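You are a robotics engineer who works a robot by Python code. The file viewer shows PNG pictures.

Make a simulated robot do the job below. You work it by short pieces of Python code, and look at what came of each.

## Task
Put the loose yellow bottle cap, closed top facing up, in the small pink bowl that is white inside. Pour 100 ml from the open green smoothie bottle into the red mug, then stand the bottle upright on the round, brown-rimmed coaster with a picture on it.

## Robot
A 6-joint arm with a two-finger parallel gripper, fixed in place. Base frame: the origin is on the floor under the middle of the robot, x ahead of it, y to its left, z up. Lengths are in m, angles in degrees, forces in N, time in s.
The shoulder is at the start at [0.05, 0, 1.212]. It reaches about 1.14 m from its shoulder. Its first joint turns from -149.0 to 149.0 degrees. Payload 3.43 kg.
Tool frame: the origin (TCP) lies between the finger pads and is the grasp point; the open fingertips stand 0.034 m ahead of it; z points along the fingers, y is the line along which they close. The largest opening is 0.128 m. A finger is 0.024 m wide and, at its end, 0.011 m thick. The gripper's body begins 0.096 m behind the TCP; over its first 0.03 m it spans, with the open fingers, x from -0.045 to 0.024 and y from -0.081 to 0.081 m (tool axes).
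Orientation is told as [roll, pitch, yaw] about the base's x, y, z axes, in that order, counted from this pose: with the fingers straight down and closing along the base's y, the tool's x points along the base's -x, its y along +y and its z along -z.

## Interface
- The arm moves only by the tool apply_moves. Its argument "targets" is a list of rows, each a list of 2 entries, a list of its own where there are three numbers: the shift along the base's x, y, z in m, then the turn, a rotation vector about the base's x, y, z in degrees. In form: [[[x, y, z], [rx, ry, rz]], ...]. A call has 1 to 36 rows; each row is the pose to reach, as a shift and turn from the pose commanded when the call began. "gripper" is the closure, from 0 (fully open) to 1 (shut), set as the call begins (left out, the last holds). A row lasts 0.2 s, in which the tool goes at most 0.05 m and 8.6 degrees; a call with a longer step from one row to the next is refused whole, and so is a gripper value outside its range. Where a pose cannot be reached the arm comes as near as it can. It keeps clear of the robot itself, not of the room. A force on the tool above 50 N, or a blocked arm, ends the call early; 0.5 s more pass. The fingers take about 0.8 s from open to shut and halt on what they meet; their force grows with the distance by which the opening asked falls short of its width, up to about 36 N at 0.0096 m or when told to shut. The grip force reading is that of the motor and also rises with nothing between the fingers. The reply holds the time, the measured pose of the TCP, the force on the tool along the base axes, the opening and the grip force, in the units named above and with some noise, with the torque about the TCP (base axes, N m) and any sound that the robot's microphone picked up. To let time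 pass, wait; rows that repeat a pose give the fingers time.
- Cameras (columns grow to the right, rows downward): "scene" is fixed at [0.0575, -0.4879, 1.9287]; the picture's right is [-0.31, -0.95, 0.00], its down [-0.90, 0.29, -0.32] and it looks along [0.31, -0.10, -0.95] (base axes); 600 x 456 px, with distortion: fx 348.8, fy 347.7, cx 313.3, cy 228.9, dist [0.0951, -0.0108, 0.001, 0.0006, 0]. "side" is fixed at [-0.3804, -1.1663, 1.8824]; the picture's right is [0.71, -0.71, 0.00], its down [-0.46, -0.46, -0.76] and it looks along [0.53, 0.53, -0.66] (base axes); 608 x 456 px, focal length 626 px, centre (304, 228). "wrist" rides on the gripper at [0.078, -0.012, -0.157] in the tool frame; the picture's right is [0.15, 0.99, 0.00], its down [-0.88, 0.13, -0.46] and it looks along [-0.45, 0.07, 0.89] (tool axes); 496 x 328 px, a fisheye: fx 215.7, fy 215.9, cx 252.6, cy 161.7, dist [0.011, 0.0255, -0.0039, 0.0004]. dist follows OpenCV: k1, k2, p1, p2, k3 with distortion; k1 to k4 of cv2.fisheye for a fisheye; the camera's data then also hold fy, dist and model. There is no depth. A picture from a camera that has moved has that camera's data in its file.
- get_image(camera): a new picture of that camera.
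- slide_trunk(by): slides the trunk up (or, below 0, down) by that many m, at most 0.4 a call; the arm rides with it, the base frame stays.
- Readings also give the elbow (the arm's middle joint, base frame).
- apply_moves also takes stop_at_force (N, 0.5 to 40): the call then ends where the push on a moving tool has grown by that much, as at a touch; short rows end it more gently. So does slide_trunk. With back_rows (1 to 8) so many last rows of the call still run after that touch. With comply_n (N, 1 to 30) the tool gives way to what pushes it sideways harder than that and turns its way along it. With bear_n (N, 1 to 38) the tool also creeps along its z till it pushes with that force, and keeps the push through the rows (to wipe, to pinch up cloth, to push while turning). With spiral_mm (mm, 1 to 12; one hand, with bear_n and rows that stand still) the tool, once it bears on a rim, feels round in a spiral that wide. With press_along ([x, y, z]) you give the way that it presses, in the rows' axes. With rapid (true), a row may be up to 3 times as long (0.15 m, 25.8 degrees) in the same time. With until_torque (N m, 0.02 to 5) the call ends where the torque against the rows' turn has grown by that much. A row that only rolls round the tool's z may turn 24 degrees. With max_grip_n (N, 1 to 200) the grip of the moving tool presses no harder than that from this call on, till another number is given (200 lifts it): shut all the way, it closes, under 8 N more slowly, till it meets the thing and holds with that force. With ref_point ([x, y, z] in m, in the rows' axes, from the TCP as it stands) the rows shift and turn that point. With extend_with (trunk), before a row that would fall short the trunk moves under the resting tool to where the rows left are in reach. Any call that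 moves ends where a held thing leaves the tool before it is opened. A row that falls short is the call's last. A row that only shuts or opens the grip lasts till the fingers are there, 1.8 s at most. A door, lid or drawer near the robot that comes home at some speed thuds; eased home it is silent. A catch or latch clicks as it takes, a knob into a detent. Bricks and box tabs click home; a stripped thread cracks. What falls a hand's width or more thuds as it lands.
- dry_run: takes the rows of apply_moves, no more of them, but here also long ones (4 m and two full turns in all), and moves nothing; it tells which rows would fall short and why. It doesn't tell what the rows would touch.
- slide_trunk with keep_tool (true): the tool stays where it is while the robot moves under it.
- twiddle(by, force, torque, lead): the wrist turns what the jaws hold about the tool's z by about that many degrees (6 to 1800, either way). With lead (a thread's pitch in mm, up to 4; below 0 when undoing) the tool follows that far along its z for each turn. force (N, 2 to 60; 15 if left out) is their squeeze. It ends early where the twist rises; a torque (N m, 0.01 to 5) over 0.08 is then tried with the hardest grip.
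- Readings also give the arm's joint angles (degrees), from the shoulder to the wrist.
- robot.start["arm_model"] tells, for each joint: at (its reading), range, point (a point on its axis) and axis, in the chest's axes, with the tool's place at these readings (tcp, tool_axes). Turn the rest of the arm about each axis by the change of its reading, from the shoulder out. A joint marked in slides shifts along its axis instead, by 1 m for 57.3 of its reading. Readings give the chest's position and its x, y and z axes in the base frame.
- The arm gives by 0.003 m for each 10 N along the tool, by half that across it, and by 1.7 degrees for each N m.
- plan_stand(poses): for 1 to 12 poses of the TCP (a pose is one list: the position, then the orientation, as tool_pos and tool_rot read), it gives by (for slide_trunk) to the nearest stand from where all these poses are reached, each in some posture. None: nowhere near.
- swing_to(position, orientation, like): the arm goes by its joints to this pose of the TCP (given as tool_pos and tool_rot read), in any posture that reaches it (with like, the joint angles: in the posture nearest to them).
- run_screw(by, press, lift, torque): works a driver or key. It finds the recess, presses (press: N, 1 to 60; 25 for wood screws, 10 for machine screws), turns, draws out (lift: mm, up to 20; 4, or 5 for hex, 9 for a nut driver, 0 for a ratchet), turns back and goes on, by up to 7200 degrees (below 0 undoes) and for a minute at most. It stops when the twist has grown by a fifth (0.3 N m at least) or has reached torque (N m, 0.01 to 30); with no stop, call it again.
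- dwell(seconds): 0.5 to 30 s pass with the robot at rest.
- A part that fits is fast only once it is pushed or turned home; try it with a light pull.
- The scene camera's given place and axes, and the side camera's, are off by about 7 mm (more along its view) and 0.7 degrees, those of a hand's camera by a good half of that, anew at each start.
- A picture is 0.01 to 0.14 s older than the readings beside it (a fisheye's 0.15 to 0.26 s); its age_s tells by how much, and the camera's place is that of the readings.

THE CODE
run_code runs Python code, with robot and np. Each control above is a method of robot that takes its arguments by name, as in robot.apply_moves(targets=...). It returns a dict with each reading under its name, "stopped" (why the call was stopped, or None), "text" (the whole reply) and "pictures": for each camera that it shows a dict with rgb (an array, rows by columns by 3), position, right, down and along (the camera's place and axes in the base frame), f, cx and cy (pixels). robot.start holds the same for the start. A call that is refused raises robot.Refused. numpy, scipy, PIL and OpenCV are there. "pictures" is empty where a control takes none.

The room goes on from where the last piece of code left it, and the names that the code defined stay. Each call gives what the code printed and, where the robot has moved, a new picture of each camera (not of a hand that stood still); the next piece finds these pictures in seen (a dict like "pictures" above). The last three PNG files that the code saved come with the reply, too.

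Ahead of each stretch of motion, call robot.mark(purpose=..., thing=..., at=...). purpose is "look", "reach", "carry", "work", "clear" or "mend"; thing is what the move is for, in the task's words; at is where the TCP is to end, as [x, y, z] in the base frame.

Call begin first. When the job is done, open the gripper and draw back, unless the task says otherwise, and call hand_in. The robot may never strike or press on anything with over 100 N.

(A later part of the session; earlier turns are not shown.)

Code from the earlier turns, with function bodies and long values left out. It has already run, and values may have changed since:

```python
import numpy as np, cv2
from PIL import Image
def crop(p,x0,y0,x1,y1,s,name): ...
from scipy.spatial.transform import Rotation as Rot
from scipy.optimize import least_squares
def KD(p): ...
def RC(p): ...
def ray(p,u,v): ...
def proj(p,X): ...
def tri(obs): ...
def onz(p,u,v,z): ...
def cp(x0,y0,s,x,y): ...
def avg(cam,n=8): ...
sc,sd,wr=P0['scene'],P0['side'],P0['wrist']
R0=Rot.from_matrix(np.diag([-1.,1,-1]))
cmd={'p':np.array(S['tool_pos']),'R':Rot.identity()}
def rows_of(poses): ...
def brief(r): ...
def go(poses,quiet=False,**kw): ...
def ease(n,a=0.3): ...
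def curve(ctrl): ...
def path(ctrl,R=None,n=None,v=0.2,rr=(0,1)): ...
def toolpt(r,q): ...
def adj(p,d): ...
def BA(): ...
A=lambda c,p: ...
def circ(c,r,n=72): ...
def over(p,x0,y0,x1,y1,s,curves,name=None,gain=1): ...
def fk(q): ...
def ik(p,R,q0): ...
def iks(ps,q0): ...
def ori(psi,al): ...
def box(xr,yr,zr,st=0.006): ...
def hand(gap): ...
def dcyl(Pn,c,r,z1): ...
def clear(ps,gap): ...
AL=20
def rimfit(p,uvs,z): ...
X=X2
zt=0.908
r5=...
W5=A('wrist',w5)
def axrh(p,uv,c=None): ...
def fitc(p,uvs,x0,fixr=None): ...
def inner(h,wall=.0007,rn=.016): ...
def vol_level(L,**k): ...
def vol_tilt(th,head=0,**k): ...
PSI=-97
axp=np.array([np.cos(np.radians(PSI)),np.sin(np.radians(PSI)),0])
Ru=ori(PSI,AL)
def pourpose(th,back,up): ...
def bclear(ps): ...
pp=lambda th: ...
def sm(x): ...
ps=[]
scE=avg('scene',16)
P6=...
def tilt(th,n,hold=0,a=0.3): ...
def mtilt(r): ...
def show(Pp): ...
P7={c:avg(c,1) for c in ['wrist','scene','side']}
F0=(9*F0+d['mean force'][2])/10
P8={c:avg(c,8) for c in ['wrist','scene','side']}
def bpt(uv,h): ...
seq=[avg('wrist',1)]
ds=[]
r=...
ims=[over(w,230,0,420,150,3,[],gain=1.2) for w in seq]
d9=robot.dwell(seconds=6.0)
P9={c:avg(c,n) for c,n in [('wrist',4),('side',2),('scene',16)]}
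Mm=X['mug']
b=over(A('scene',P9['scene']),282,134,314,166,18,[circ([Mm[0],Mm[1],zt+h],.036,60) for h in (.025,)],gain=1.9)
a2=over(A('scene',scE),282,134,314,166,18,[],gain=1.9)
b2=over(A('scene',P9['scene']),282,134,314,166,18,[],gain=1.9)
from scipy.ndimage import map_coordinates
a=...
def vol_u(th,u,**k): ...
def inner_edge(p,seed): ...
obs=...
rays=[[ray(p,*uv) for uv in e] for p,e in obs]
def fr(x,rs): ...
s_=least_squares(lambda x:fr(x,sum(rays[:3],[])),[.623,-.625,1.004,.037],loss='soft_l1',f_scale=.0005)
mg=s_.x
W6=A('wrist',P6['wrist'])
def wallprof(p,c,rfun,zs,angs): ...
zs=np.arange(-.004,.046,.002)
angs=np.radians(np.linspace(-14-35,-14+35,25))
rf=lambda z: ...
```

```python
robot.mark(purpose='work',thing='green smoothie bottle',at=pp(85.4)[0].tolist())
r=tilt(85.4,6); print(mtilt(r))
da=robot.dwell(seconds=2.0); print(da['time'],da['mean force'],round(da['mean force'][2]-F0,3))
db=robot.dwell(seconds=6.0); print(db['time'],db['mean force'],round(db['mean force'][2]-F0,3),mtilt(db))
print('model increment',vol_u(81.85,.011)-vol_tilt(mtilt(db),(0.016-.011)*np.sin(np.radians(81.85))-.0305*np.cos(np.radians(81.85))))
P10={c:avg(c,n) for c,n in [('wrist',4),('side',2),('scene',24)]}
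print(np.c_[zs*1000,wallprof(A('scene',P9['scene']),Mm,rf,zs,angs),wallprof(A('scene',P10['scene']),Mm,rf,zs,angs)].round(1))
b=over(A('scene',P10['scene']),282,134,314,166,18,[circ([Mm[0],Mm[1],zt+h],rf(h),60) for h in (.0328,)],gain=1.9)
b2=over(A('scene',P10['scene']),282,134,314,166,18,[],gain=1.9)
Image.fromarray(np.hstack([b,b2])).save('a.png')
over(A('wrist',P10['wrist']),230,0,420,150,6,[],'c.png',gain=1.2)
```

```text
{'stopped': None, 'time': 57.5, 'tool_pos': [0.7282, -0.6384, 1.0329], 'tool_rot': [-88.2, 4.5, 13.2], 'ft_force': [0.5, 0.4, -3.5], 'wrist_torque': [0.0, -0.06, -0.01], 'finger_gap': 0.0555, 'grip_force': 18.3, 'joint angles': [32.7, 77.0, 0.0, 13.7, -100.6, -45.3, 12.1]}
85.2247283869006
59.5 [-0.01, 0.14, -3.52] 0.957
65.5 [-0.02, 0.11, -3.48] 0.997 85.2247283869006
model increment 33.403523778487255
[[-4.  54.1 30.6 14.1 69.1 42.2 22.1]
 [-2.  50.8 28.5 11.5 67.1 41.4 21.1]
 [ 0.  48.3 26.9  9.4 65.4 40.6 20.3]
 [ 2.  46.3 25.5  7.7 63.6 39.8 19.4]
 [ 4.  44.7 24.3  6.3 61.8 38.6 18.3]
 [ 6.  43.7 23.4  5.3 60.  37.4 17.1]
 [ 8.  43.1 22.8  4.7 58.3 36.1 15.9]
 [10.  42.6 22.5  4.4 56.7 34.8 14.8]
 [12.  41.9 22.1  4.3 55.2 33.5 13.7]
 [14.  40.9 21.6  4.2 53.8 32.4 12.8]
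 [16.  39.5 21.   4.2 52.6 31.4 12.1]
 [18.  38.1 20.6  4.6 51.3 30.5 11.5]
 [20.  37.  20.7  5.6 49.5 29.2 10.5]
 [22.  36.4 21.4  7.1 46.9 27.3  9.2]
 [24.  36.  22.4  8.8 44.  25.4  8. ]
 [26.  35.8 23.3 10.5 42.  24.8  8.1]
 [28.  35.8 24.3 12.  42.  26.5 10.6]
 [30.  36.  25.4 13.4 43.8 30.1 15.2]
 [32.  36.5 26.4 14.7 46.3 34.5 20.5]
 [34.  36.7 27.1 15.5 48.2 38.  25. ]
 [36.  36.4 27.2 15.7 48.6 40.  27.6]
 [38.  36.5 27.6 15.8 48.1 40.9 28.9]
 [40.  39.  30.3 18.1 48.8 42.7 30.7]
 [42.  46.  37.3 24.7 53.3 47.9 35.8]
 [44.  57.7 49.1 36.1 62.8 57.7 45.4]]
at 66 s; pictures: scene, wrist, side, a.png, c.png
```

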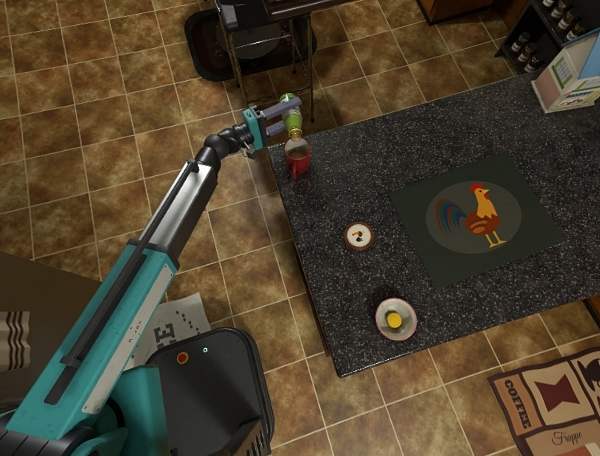

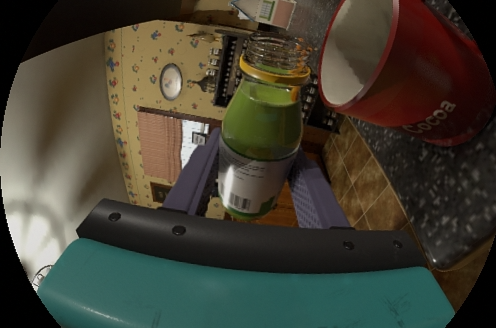

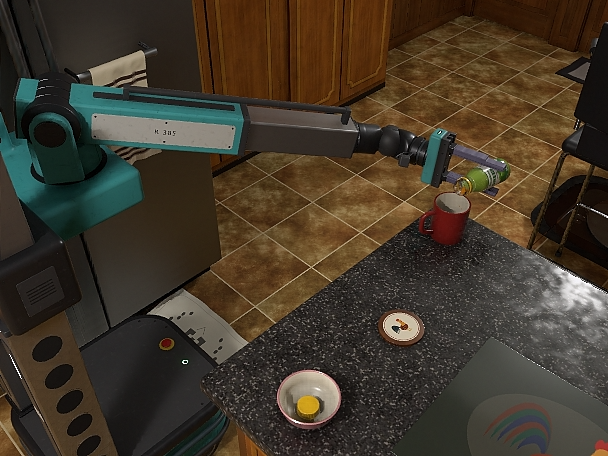

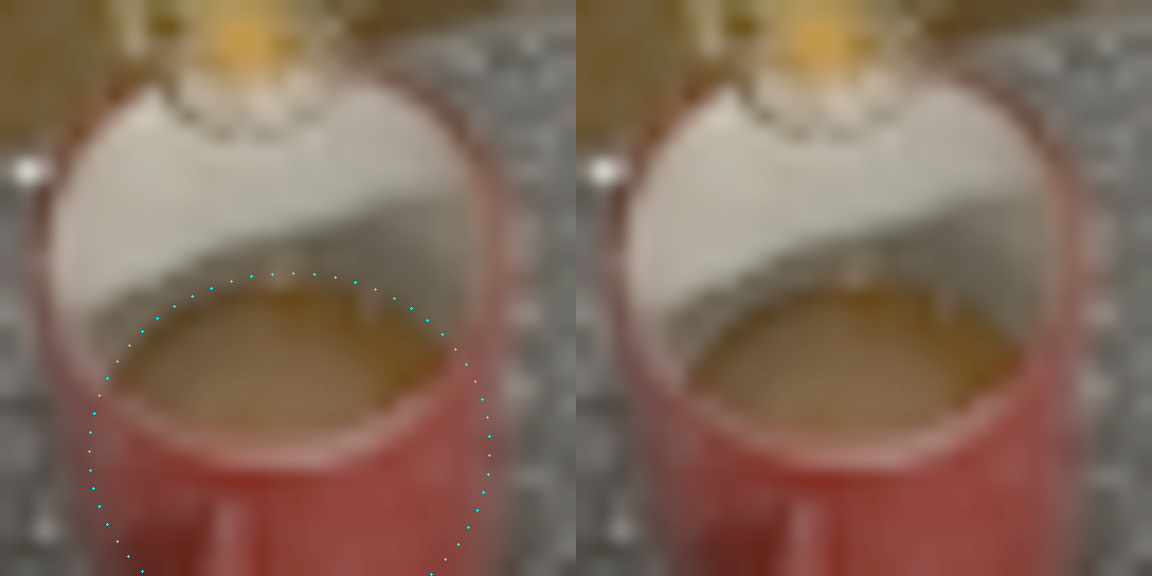

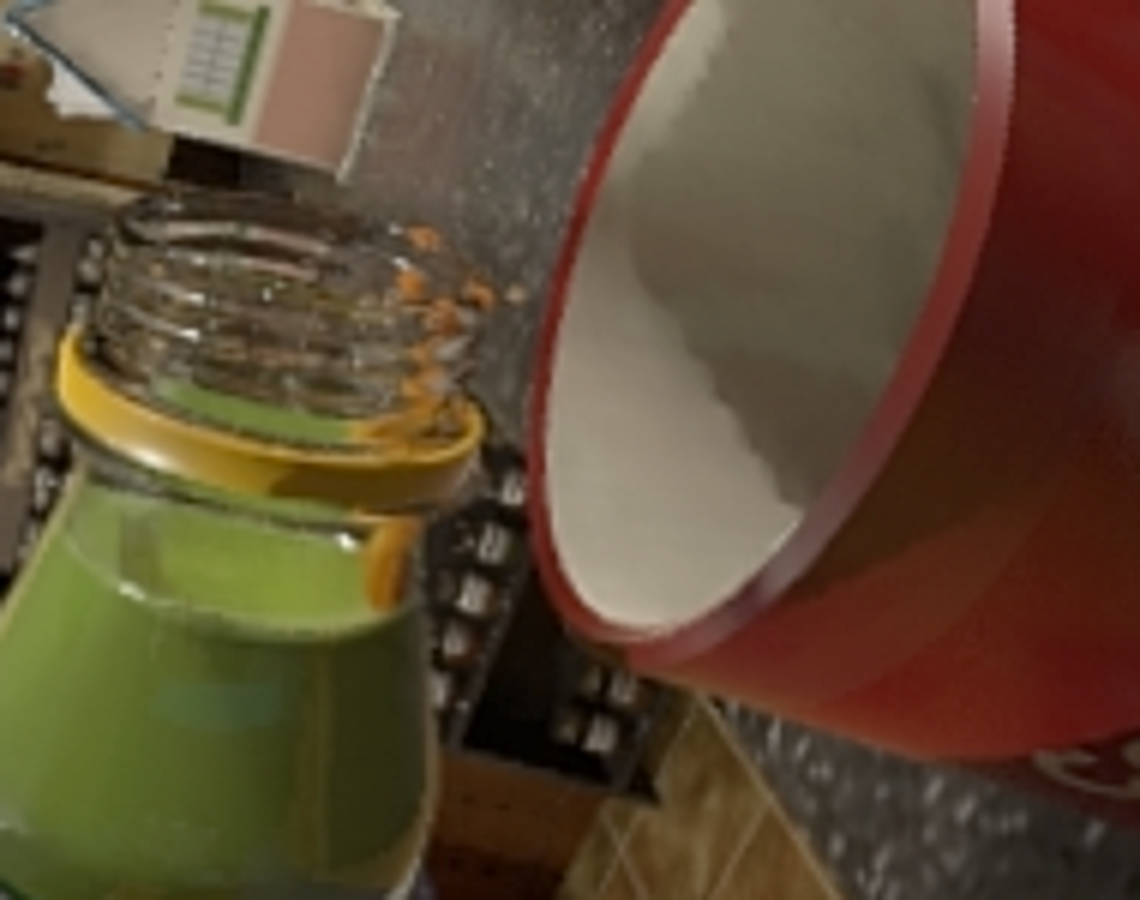

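```python
for a in [(365,545),(366,580),(372,608)]: print(bpt(cp(230,0,6,*a),.119))
for wall in (.0007,.0015): print(vol_u(70.9,.0118,wall=wall)-vol_u(85.22,.0133,wall=wall))
def wcam(p,R):
    Rm=Rot.from_euler('xyz',r5['tool_rot'],degrees=True); T=R*Rm.inv(); q=dict(W5)
    q['position']=p+T.apply(W5['position']-np.array(r5['tool_pos']))
    for k in ('right','down','along'): q[k]=T.apply(W5[k])
    return q
occ=np.array([(0,328),(0,240),(100,198),(160,205),(218,127),(245,30),(312,40),(305,140),(325,165),(350,228),(415,228),(450,328)],np.float32)
def vis(p,R):
    q=wcam(p,R); E=circ([Mm[0],Mm[1],zt+.031],.0355); o=q['position']
    H=E+(o-E)*((Mm[2]-E[:,2])/(o[2]-E[:,2]))[:,None]; ok=np.hypot(*(H[:,:2]-Mm[:2]).T)<.037
    U=proj(q,E); return np.mean([k and cv2.pointPolygonTest(occ,(float(u[0]),float(u[1])),False)<0 for k,u in zip(ok,U)])
for p,R in ps[::-1][:16]: print(p,bclear([(p,R)])[0],round(vis(p,R),2))
```

```text
(np.float64(14.4), np.float64(-2.4))
(np.float64(13.7), np.float64(5.4))
(np.float64(13.8), np.float64(11.0))
99.2659918809323
95.71668462528201
[ 0.7241 -0.6375  0.9967] [ 0.0141  0.0325 45.    ] 0.19
[ 0.7243 -0.6375  1.0013] [ 0.0166  0.0369 44.2712] 0.22
[ 0.7244 -0.6376  1.0096] [ 0.0218  0.0448 42.8905] 0.28
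[ 0.724  -0.6375  1.0216] [ 0.0299  0.0562 40.7738] 0.32
[ 0.7219 -0.6372  1.0373] [ 0.0392  0.071  37.8236] 0.36
[ 0.7163 -0.6365  1.056 ] [ 0.0456  0.0887 33.9628] 0.39
[ 0.704  -0.635   1.0756] [ 0.0431  0.1075 29.1683] 0.32
[ 0.6821 -0.6323  1.0908] [ 0.0318  0.1223 23.5184] 0.12
[ 0.6525 -0.6288  1.0983] [ 0.0328  0.13   17.253 ] 0.0
[ 0.6193 -0.6252  1.1018] [ 0.0373  0.1344 11.0026] 0.0
[ 0.5858 -0.6216  1.1031] [0.0412 0.1371 5.7562] 0.0
[ 0.5522 -0.6181  1.1033] [0.0431 0.1385 1.9826] 0.0
[ 0.5187 -0.6146  1.1026] [0.0568 0.1385 0.1205] 0.0
[ 0.4852 -0.6111  1.1013] [0.0817 0.1373 0.    ] 0.0
[ 0.4517 -0.6076  1.0995] [0.111  0.1355 0.    ] 0.0
[ 0.4182 -0.6042  1.0973] [0.1418 0.1333 0.    ] 0.0
at 66 s; pictures: none, as the robot has not moved
```

```python
pb=np.array([0.711,-0.636,1.063]); Rb=Rot.from_rotvec(axp*np.radians(32))*Ru
pz=path([[0.724,-0.638,1.035],pb],R=Rb,n=11)
print(np.c_[[p for p,R in pz],bclear(pz),clear(pz,.056)[:,2:]],vis(pb,Rb))
t=robot.dry_run(targets=rows_of(pz))['text']; print(t)
if 'every row' in t and bclear(pz)[:,0].min()>0.01:
    robot.mark(purpose='work',thing='green smoothie bottle',at=pb.tolist())
    r=go(pz)
    P11={c:avg(c,n) for c,n in [('wrist',10),('side',4),('scene',16)]}
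    W11=A('wrist',P11['wrist'])
    over(W11,280,70,440,220,7,[circ(Mm,.037,90),circ([Mm[0],Mm[1],zt+.0328],.0355,90)],'a.png',gain=1.5)
    over(W11,280,70,440,220,7,[],'b.png',gain=1.5)
    over(P11['side'],395,160,535,280,7,[],'c.png',gain=1.4)
```

```text
[[ 0.728  -0.6383  1.0337  0.0151  0.0926 83.8934  0.0419  0.0442]
 [ 0.7263 -0.6381  1.0353  0.0194  0.0915 80.4153  0.038   0.0458]
 [ 0.7241 -0.6379  1.0381  0.0238  0.0904 74.9654  0.0326  0.0494]
 [ 0.7219 -0.6376  1.0417  0.0292  0.0897 68.4602  0.027   0.0549]
 [ 0.7197 -0.6373  1.0454  0.0348  0.0894 61.9534  0.0241  0.0615]
 [ 0.7177 -0.637   1.0492  0.0399  0.0895 55.4466  0.0246  0.0691]
 [ 0.7158 -0.6367  1.053   0.0435  0.0903 48.9398  0.0274  0.0777]
 [ 0.7139 -0.6364  1.0568  0.0453  0.0918 42.4346  0.029   0.0872]
 [ 0.7124 -0.6362  1.06    0.0454  0.0935 36.9847  0.029   0.0958]
 [ 0.7114 -0.6361  1.0621  0.0448  0.0947 33.5066  0.0292  0.1015]
 [ 0.711  -0.636   1.063   0.0444  0.0953 32.      0.0294  0.1041]] 0.3888888888888889
every row is in reach
time: 68.0
tool_pos: [0.7102, -0.6359, 1.0638]
tool_rot: [-61.3, 52.5, 27.8]
ft_force: [0.0, 1.0, -3.7]
wrist_torque: [0.01, 0.03, 0.04]
finger_gap: 0.0555
grip_force: 17.9
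joint angles: [31.9, 84.2, 0.0, 13.8, -73.2, -53.8, -61.4]
elbow: [0.6082, -0.3478, 1.1446]
joints allow a turn about the tool's z of: [230.0, -110.0]
trunk travel left (down, up): [-0.687, 0.023]
chest position: [0.0005, -0.0001, 1.2129]
chest axes: [[1.0, 0.0, -0.0002], [0.0, 1.0, 0.0002], [0.0002, -0.0002, 1.0]]
at 68 s; pictures: scene, wrist, side, a.png, b.png, c.png
```

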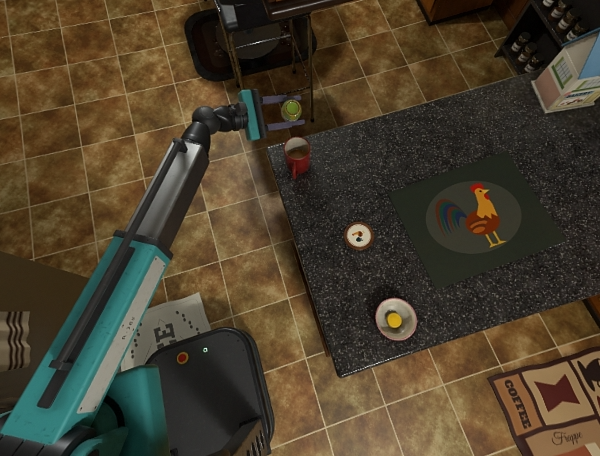

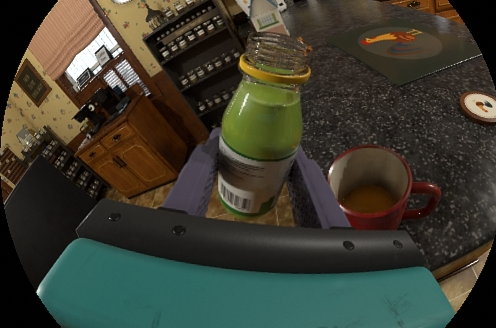

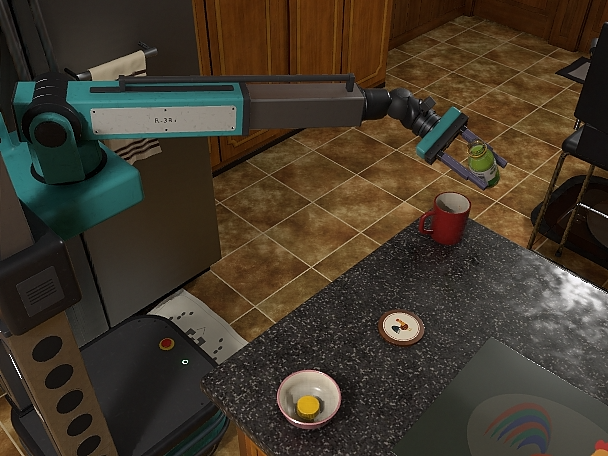

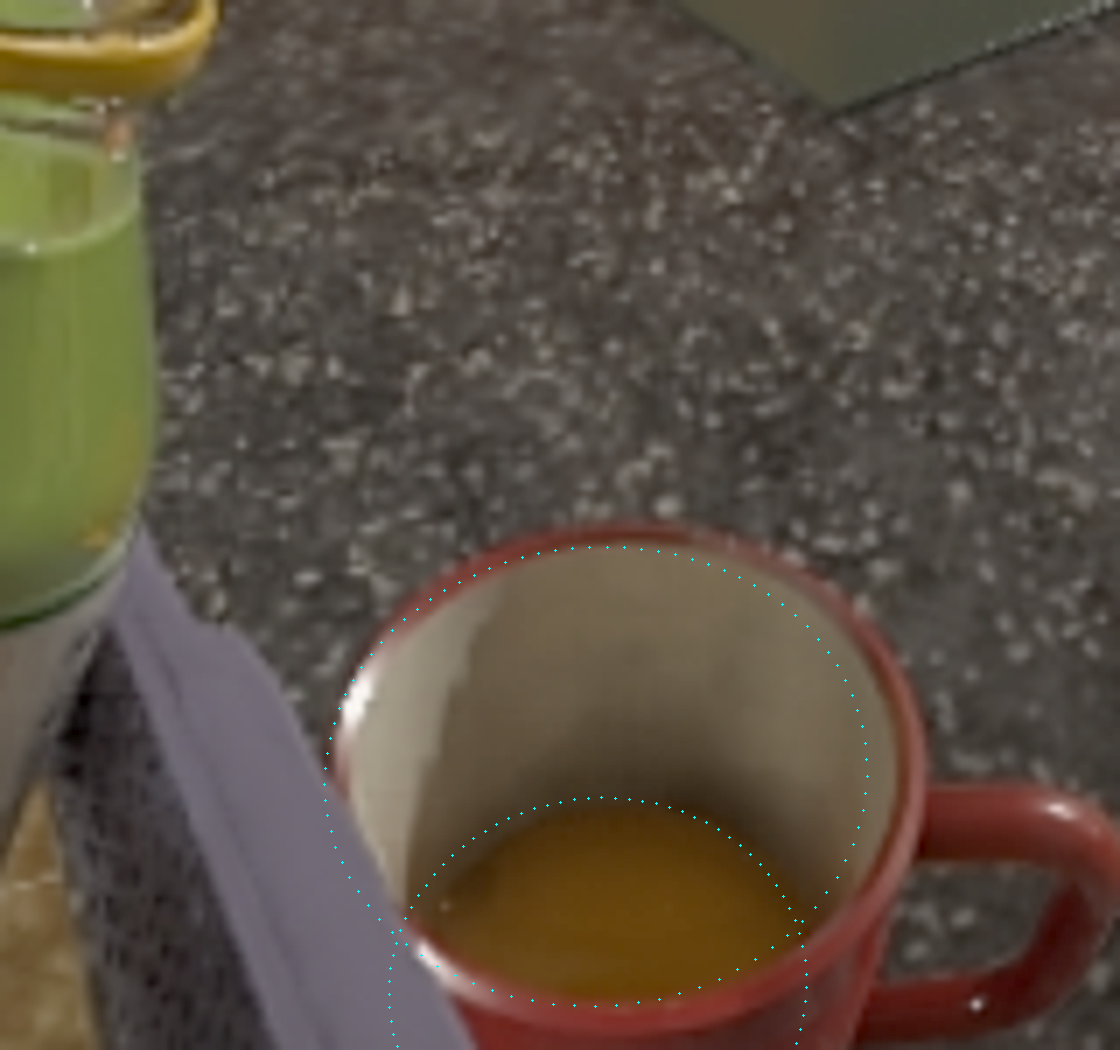

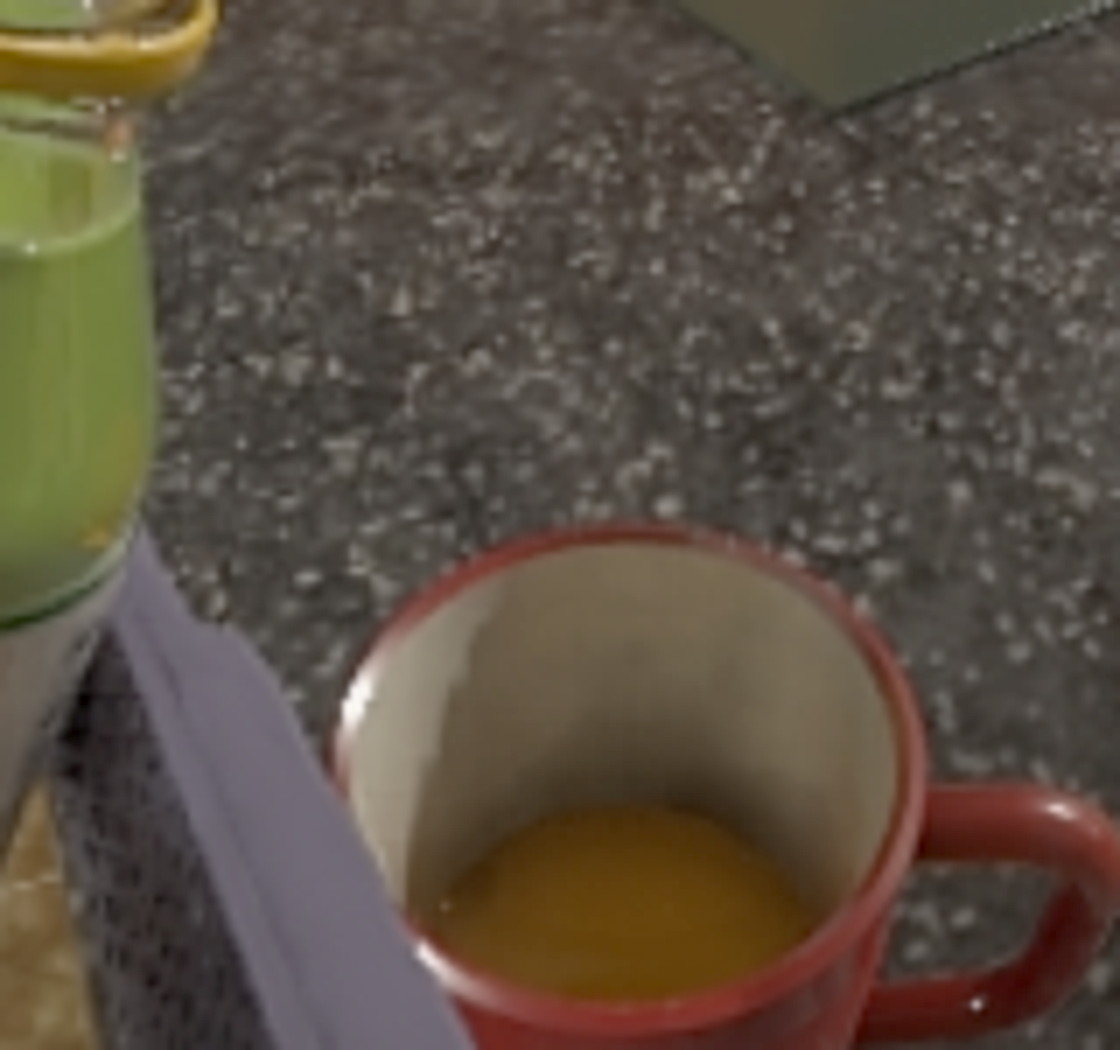

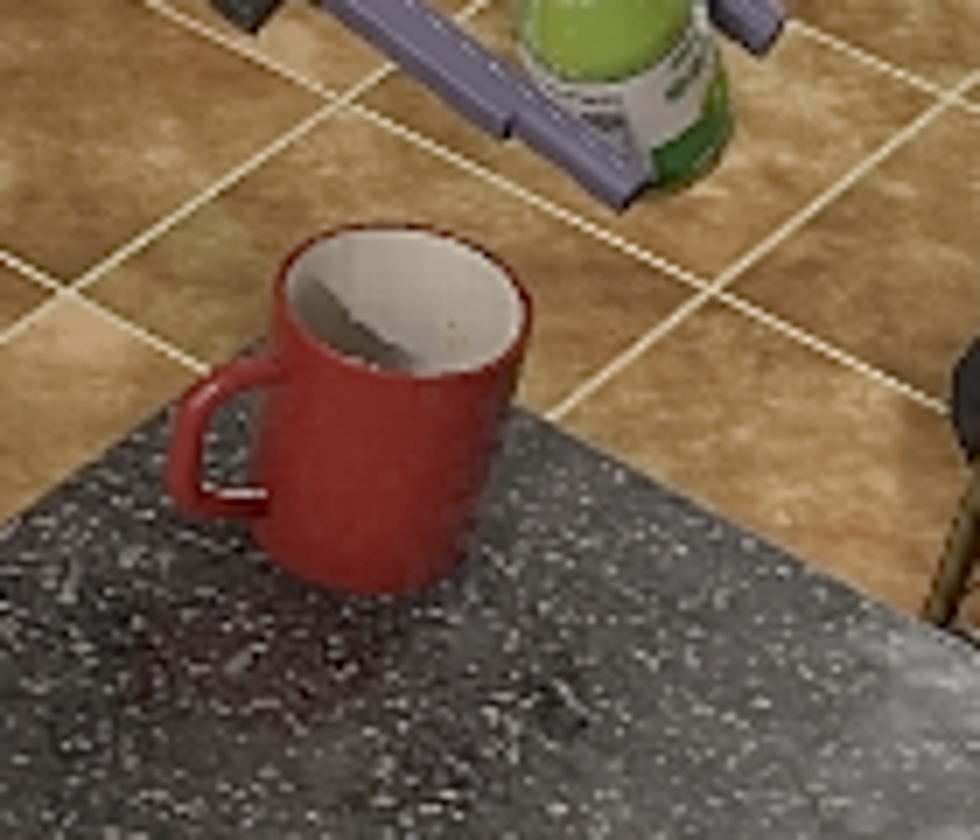

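```python
rimuv=[cp(280,70,7,*a) for a in [(350,750),(400,640),(480,576),(560,548),(630,542),(720,553),(800,595),(870,680),(897,770),(880,860),(820,935),(740,982),(630,1003),(540,993),(470,967)]]
c=rimfit(W11,rimuv,Mm[2]-.001); print(c)
edge=[cp(280,70,7,*a) for a in [(455,885),(490,850),(540,820),(590,806),(640,803),(700,813),(750,842),(790,880),(815,915)]]
for rr_ in (.034,.035,.036):
    s_=least_squares(lambda z:[np.hypot(*(onz(W11,*uv,z[0])[:2]-c[:2]))-rr_ for uv in edge],[.94]); print(rr_,(s_.x-zt)*1000,np.round(s_.fun*1000,1))
W0=A('wrist',wr)
rim0=[cp(155,40,16,*a) for a in [(165,500),(220,320),(450,200),(640,280),(735,490),(690,690),(470,812),(260,740)]]
c0=rimfit(W0,rim0,Mm[2]-.001); print(c0)
fl=[cp(155,40,16,*a) for a in [(560,255),(480,305),(430,385),(415,470),(430,570),(480,645),(560,697),(650,715)]]
s_=least_squares(lambda z:[np.hypot(*(onz(W0,*uv,z[0])[:2]-c0[:2]))-z[1] for uv in fl],[.915,.034]); print('floor',(s_.x-[zt,0])*1000,np.round(s_.fun*1000,1))
print(np.c_[zs*1000,wallprof(A('scene',P11['scene']),Mm,rf,zs,angs)].round(1)[10:])
```

```text
[ 0.6193 -0.6248  0.0376]
0.034 [31.969] [-0.2 -0.5 -0.4 -0.5 -0.3  0.4  0.2  0.6  1.6]
0.035 [30.1729] [-0.5 -0.5 -0.3 -0.3 -0.1  0.5  0.1  0.4  1.2]
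0.036 [28.3841] [-0.7 -0.6 -0.2 -0.1  0.1  0.6  0.1  0.2  0.7]
[ 0.6232 -0.6277  0.0369]
floor [-0.1843 35.6322] [-1.3 -0.5 -0.5 -0.6  0.4  0.6  0.7  1.1]
[[16.  49.8 29.6  9.1]
 [18.  48.1 28.2  7.9]
 [20.  46.2 26.8  6.8]
 [22.  44.1 25.2  5.7]
 [24.  42.  23.8  5. ]
 [26.  40.8 23.5  5.6]
 [28.  41.1 24.9  8. ]
 [30.  42.6 27.6 11.9]
 [32.  44.  30.4 15.7]
 [34.  44.4 32.1 18.2]
 [36.  43.6 32.4 19.2]
 [38.  42.6 32.2 19.6]
 [40.  43.3 33.6 21.2]
 [42.  47.7 38.4 26.2]
 [44.  56.4 47.6 35.2]]
at 68 s; pictures: none, as the robot has not moved
```

```python
Cst=np.array([X['coaster'][0]+.0005,X['coaster'][1],0.978])
f,L=curve([cmd['p'],[0.685,-0.642,1.105],[0.52,-0.68,1.10],[Cst[0]+.005,Cst[1],1.05],Cst])
pc=[]
for u in ease(19,0.3):
    x=np.clip(u/0.42,0,1); th=32*(1-x)**1.6
    psi=PSI+(-122-PSI)*sm(u/0.92)
    a=np.array([np.cos(np.radians(psi)),np.sin(np.radians(psi)),0])
    pc.append((f(u),Rot.from_rotvec(a*np.radians(th))*ori(psi,AL)))
B=bclear(pc); C=clear(pc,.056); print(np.c_[[p for p,R in pc],B,C[:,2:]])
t=robot.dry_run(targets=rows_of(pc))['text']; print(t)
if 'every row' in t and B[:,0].min()>0.018 and C[:,2].min()>0.018:
    robot.mark(purpose='carry',thing='green smoothie bottle',at=[Cst[0],Cst[1],0.970])
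    r=go(pc)
    P12={c:avg(c,4) for c in ['wrist','side','scene']}
    cs=[circ(X['coaster'],.046),circ([*r['tool_pos'][:2],r['tool_pos'][2]-.052],.027)]
    over(A('side',P12['side']),360,240,460,360,8,cs,'a.png'); over(A('scene',P12['scene']),325,190,400,260,12,cs,'b.png')
```

```text
[[ 0.708  -0.6367  1.0675  0.0436  0.0995 30.5698  0.0313  0.1101]
 [ 0.7008 -0.6384  1.0757  0.0397  0.1075 27.7209  0.036   0.1217]
 [ 0.6878 -0.6414  1.0858  0.0326  0.1173 23.6171  0.0441  0.1367]
 [ 0.6678 -0.646   1.0949  0.03    0.1265 18.5208  0.0553  0.1512]
 [ 0.6411 -0.6521  1.1009  0.036   0.1332 12.8166  0.066   0.1608]
 [ 0.6098 -0.6593  1.1026  0.039   0.1362  7.3098  0.0784  0.1663]
 [ 0.5783 -0.6666  1.1013  0.0401  0.1362  3.0353  0.0844  0.1681]
 [ 0.5469 -0.674   1.0984  0.0447  0.1343  0.369   0.0852  0.1672]
 [ 0.5157 -0.6814  1.0941  0.0634  0.1301  0.      0.0807  0.1632]
 [ 0.4848 -0.689   1.0886  0.0885  0.1246  0.      0.0752  0.1577]
 [ 0.454  -0.6965  1.082   0.1161  0.118   0.      0.0694  0.1511]
 [ 0.4235 -0.7041  1.0743  0.1451  0.1103  0.      0.0731  0.1434]
 [ 0.3938 -0.7114  1.0638  0.1743  0.0998  0.      0.0795  0.1329]
 [ 0.3665 -0.7181  1.0483  0.2018  0.0843  0.      0.0844  0.1174]
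 [ 0.3465 -0.7229  1.0293  0.2222  0.0653  0.      0.0912  0.0984]
 [ 0.335  -0.7254  1.0102  0.2339  0.0462  0.      0.0971  0.0793]
 [ 0.3298 -0.7265  0.9943  0.2392  0.0303  0.      0.1013  0.0634]
 [ 0.3279 -0.7268  0.9834  0.2411  0.0194  0.      0.1032  0.0525]
 [ 0.3274 -0.7268  0.978   0.2416  0.014   0.      0.1037  0.0471]]
every row is in reach
time: 72.4
tool_pos: [0.3264, -0.7259, 0.9772]
tool_rot: [-0.4, 70.1, 57.6]
ft_force: [1.4, 0.6, -3.3]
wrist_torque: [0.01, -0.02, -0.01]
finger_gap: 0.0555
grip_force: 18.3
joint angles: [53.0, 77.2, 0.0, 9.2, -73.7, -66.2, -84.3]
elbow: [0.3909, -0.4527, 1.0838]
joints allow a turn about the tool's z of: [250.0, -80.0]
trunk travel left (down, up): [-0.687, 0.023]
chest position: [0.0002, -0.0002, 1.2129]
chest axes: [[1.0, 0.0, 0.0], [0.0, 1.0, 0.0002], [0.0, -0.0002, 1.0]]
at 72 s; pictures: scene, wrist, side, a.png, b.png
```

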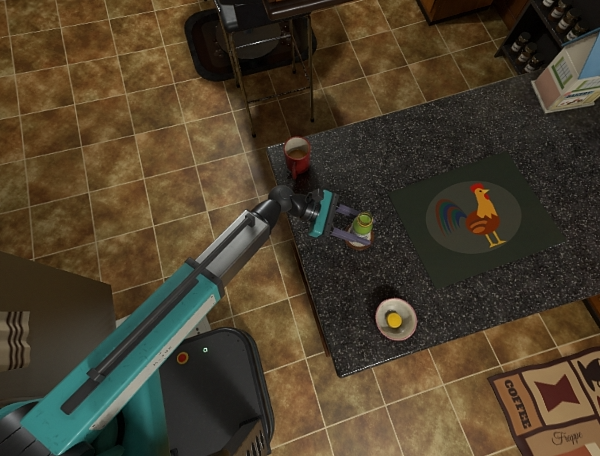

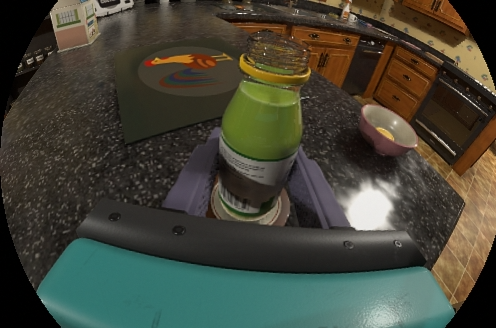

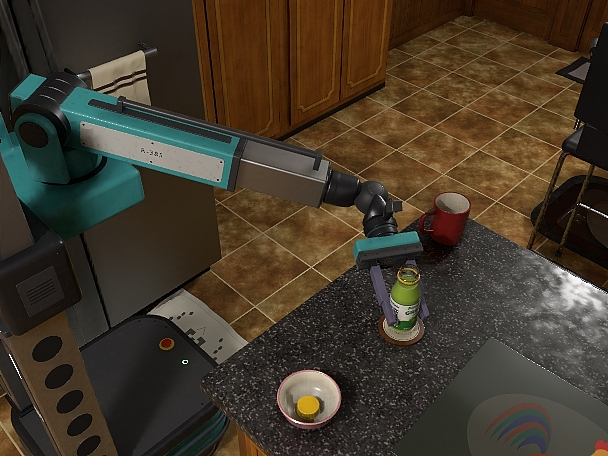

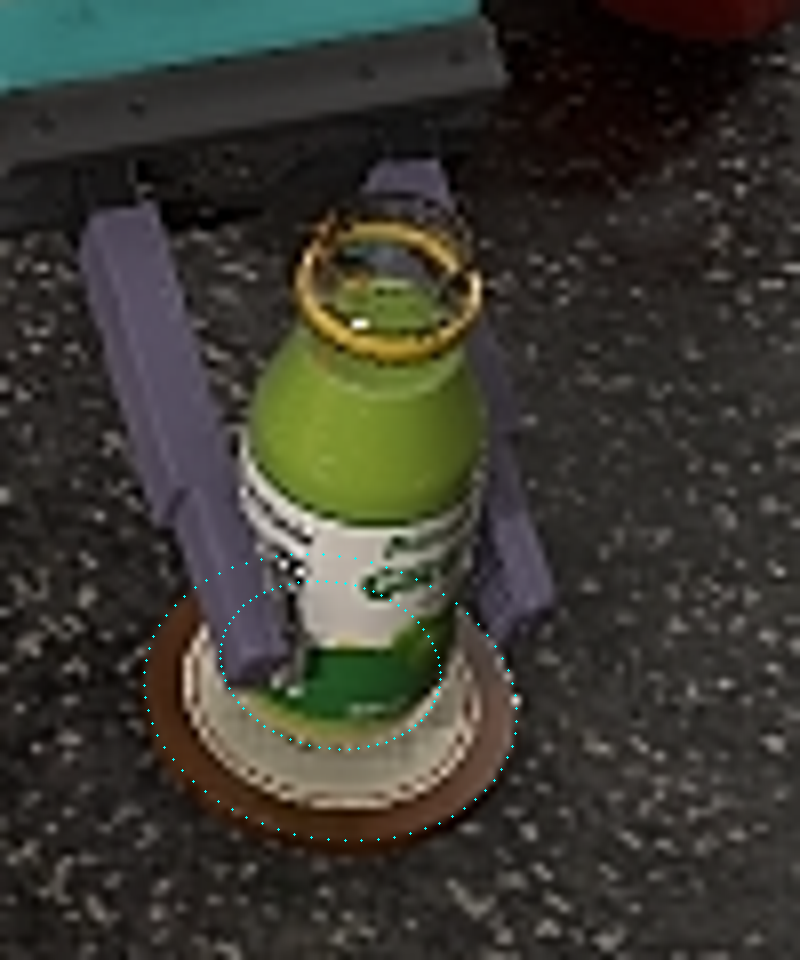

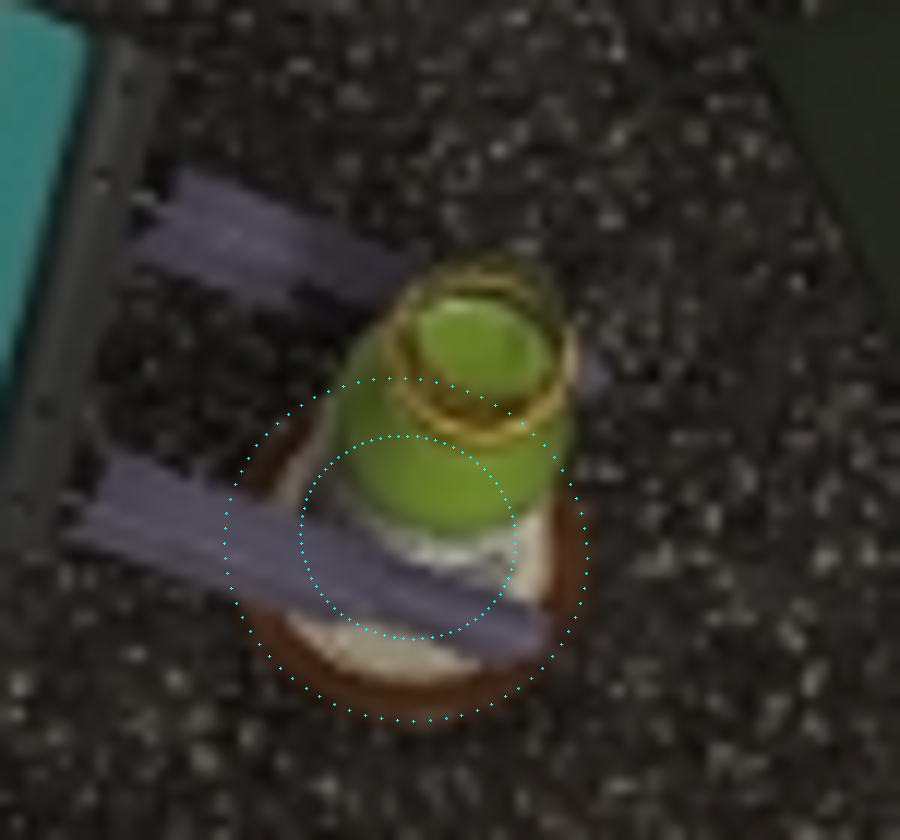

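```python
p0=cmd['p'].copy(); Rc=cmd['R']
robot.mark(purpose='carry',thing='green smoothie bottle',at=[Cst[0],Cst[1],0.970])
r=go([(p0+[0,0,-d],Rc) for d in [0.0025,0.0045,0.006,0.0075,0.009,0.0105,0.012,0.0135]],stop_at_force=3.0)
cmd['R']=Rc; cmd['p']=np.array([p0[0],p0[1],r['tool_pos'][2]])
```

```text
time: 74.2
tool_pos: [0.3253, -0.7265, 0.9707]
tool_rot: [-0.3, 70.1, 57.7]
ft_force: [-0.4, -0.2, -2.1]
wrist_torque: [0.02, 0.0, -0.02]
finger_gap: 0.0555
grip_force: 17.6
joint angles: [53.0, 76.6, 0.0, 9.3, -73.9, -66.0, -83.7]
elbow: [0.3921, -0.4536, 1.0811]
joints allow a turn about the tool's z of: [250.0, -80.0]
trunk travel left (down, up): [-0.687, 0.023]
chest position: [0.0001, 0.0, 1.2129]
chest axes: [[1.0, 0.0, 0.0001], [0.0, 1.0, 0.0001], [-0.0001, -0.0001, 1.0]]
stopped in row 7: the force on the tool changed by as much as was asked; the commanded pose now lies on the row's line, as far along as the tool got
at 74 s; pictures: scene, wrist, side
```

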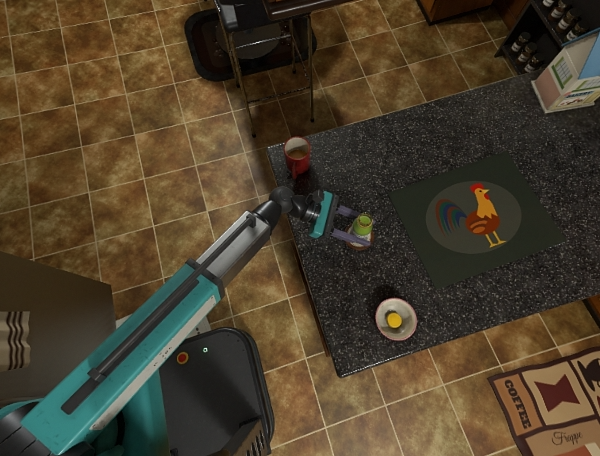

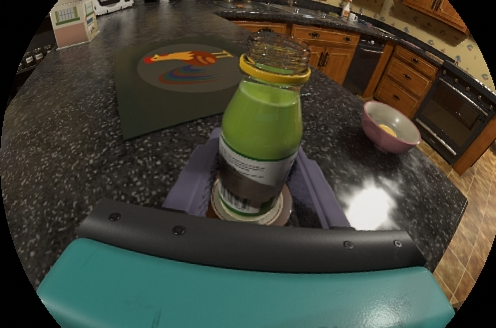

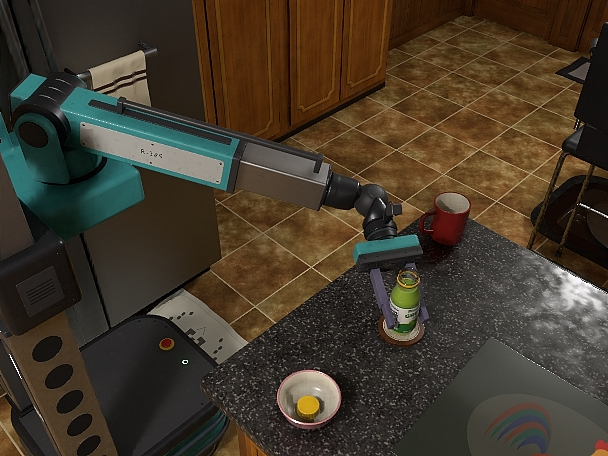

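```python
p0=cmd['p'].copy(); azc=(Rc*R0).apply([0,0,1]); pend=p0-0.12*azc+[0,0,0.07]
pr=[(p0,Rc)]+path([p0-0.085*azc,pend],v=0.15)
print(clear(pr,.128).min(0)); t=robot.dry_run(targets=rows_of(pr))['text']; print(t)
if 'every row' in t:
    robot.mark(purpose='clear',thing='green smoothie bottle',at=pend.tolist())
    r=go(pr,gripper=0.0)
    P13={c:avg(c,6) for c in ['wrist','side','scene']}
    over(P13['side'],260,180,500,440,4,[],'a.png',gain=1.2); over(P13['scene'],265,125,435,350,5,[],'b.png',gain=1.2)
```

```text
[0.1725 0.1231 0.0785 0.0398]
every row is in reach
time: 77.0
tool_pos: [0.3864, -0.6308, 1.0803]
tool_rot: [-0.2, 70.0, 57.8]
ft_force: [0.0, 0.1, -0.5]
wrist_torque: [0.01, -0.01, 0.01]
finger_gap: 0.128
grip_force: 0.1
joint angles: [43.4, 85.8, 0.0, 6.5, -70.4, -77.9, -89.8]
elbow: [0.437, -0.3661, 1.1759]
joints allow a turn about the tool's z of: [260.0, -80.0]
trunk travel left (down, up): [-0.687, 0.023]
chest position: [0.0001, 0.0001, 1.2129]
chest axes: [[1.0, 0.0, 0.0001], [0.0, 1.0, 0.0], [-0.0001, 0.0, 1.0]]
at 77 s; pictures: scene, wrist, side, a.png, b.png
```

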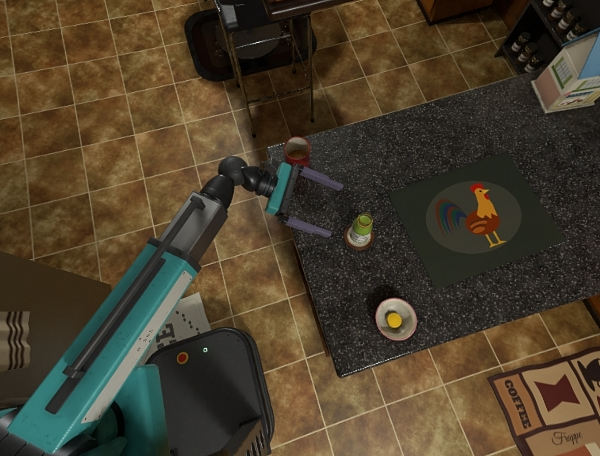

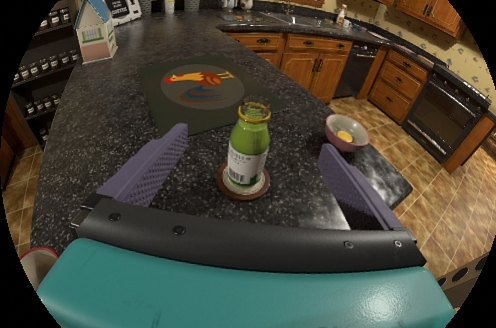

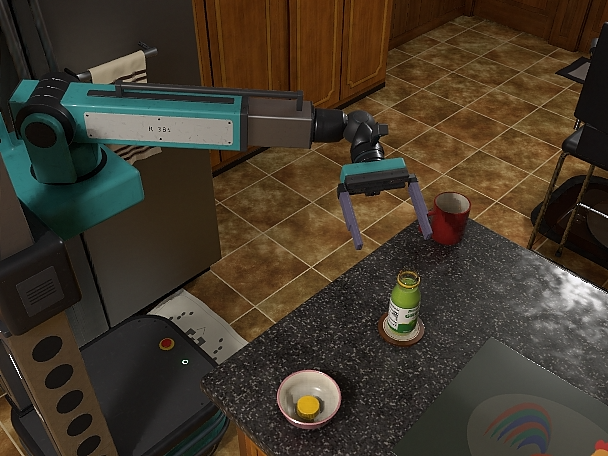

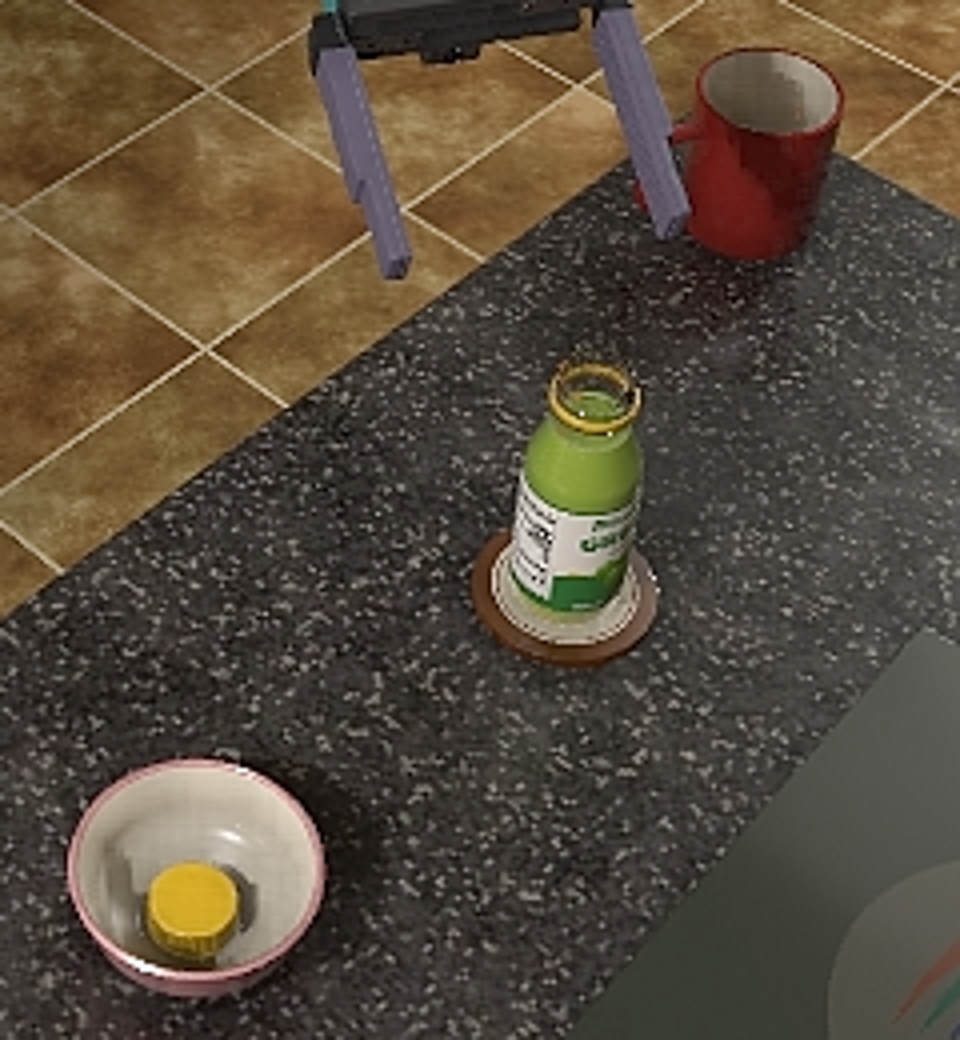

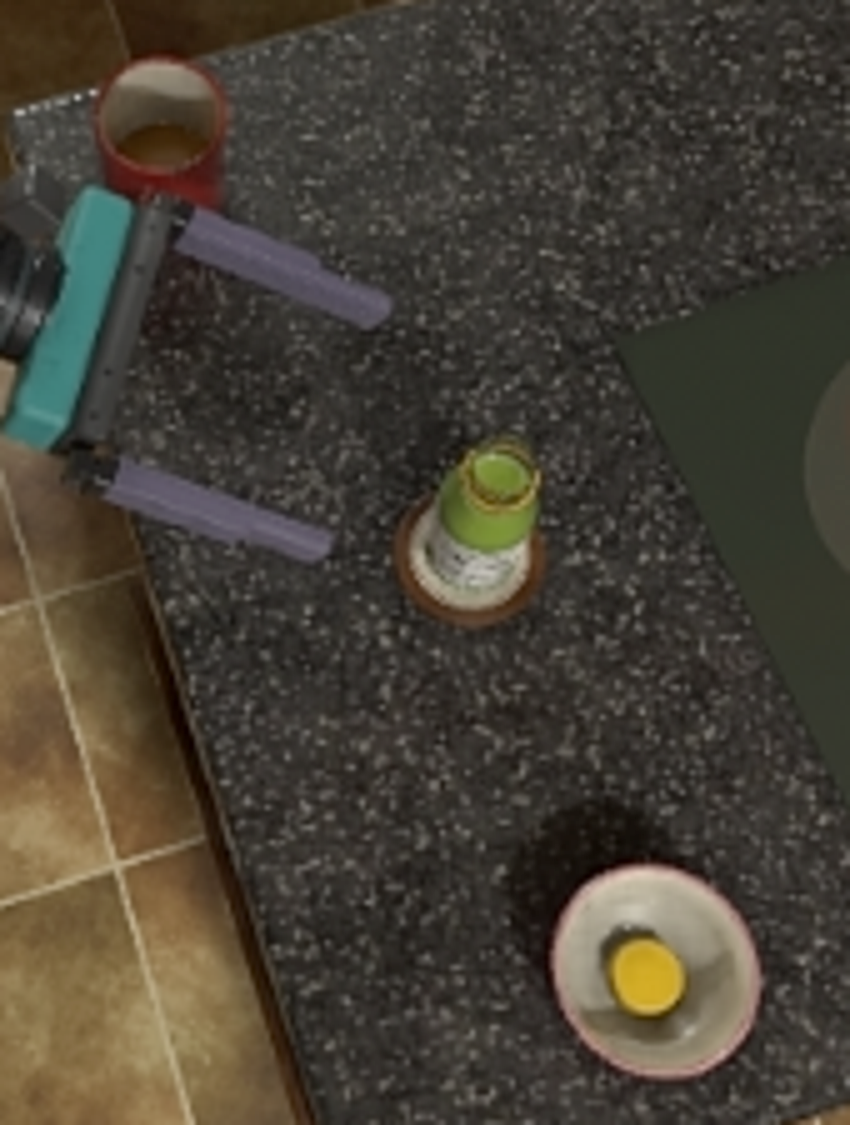

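Request:
hand_in()

```text
Handed in.
```

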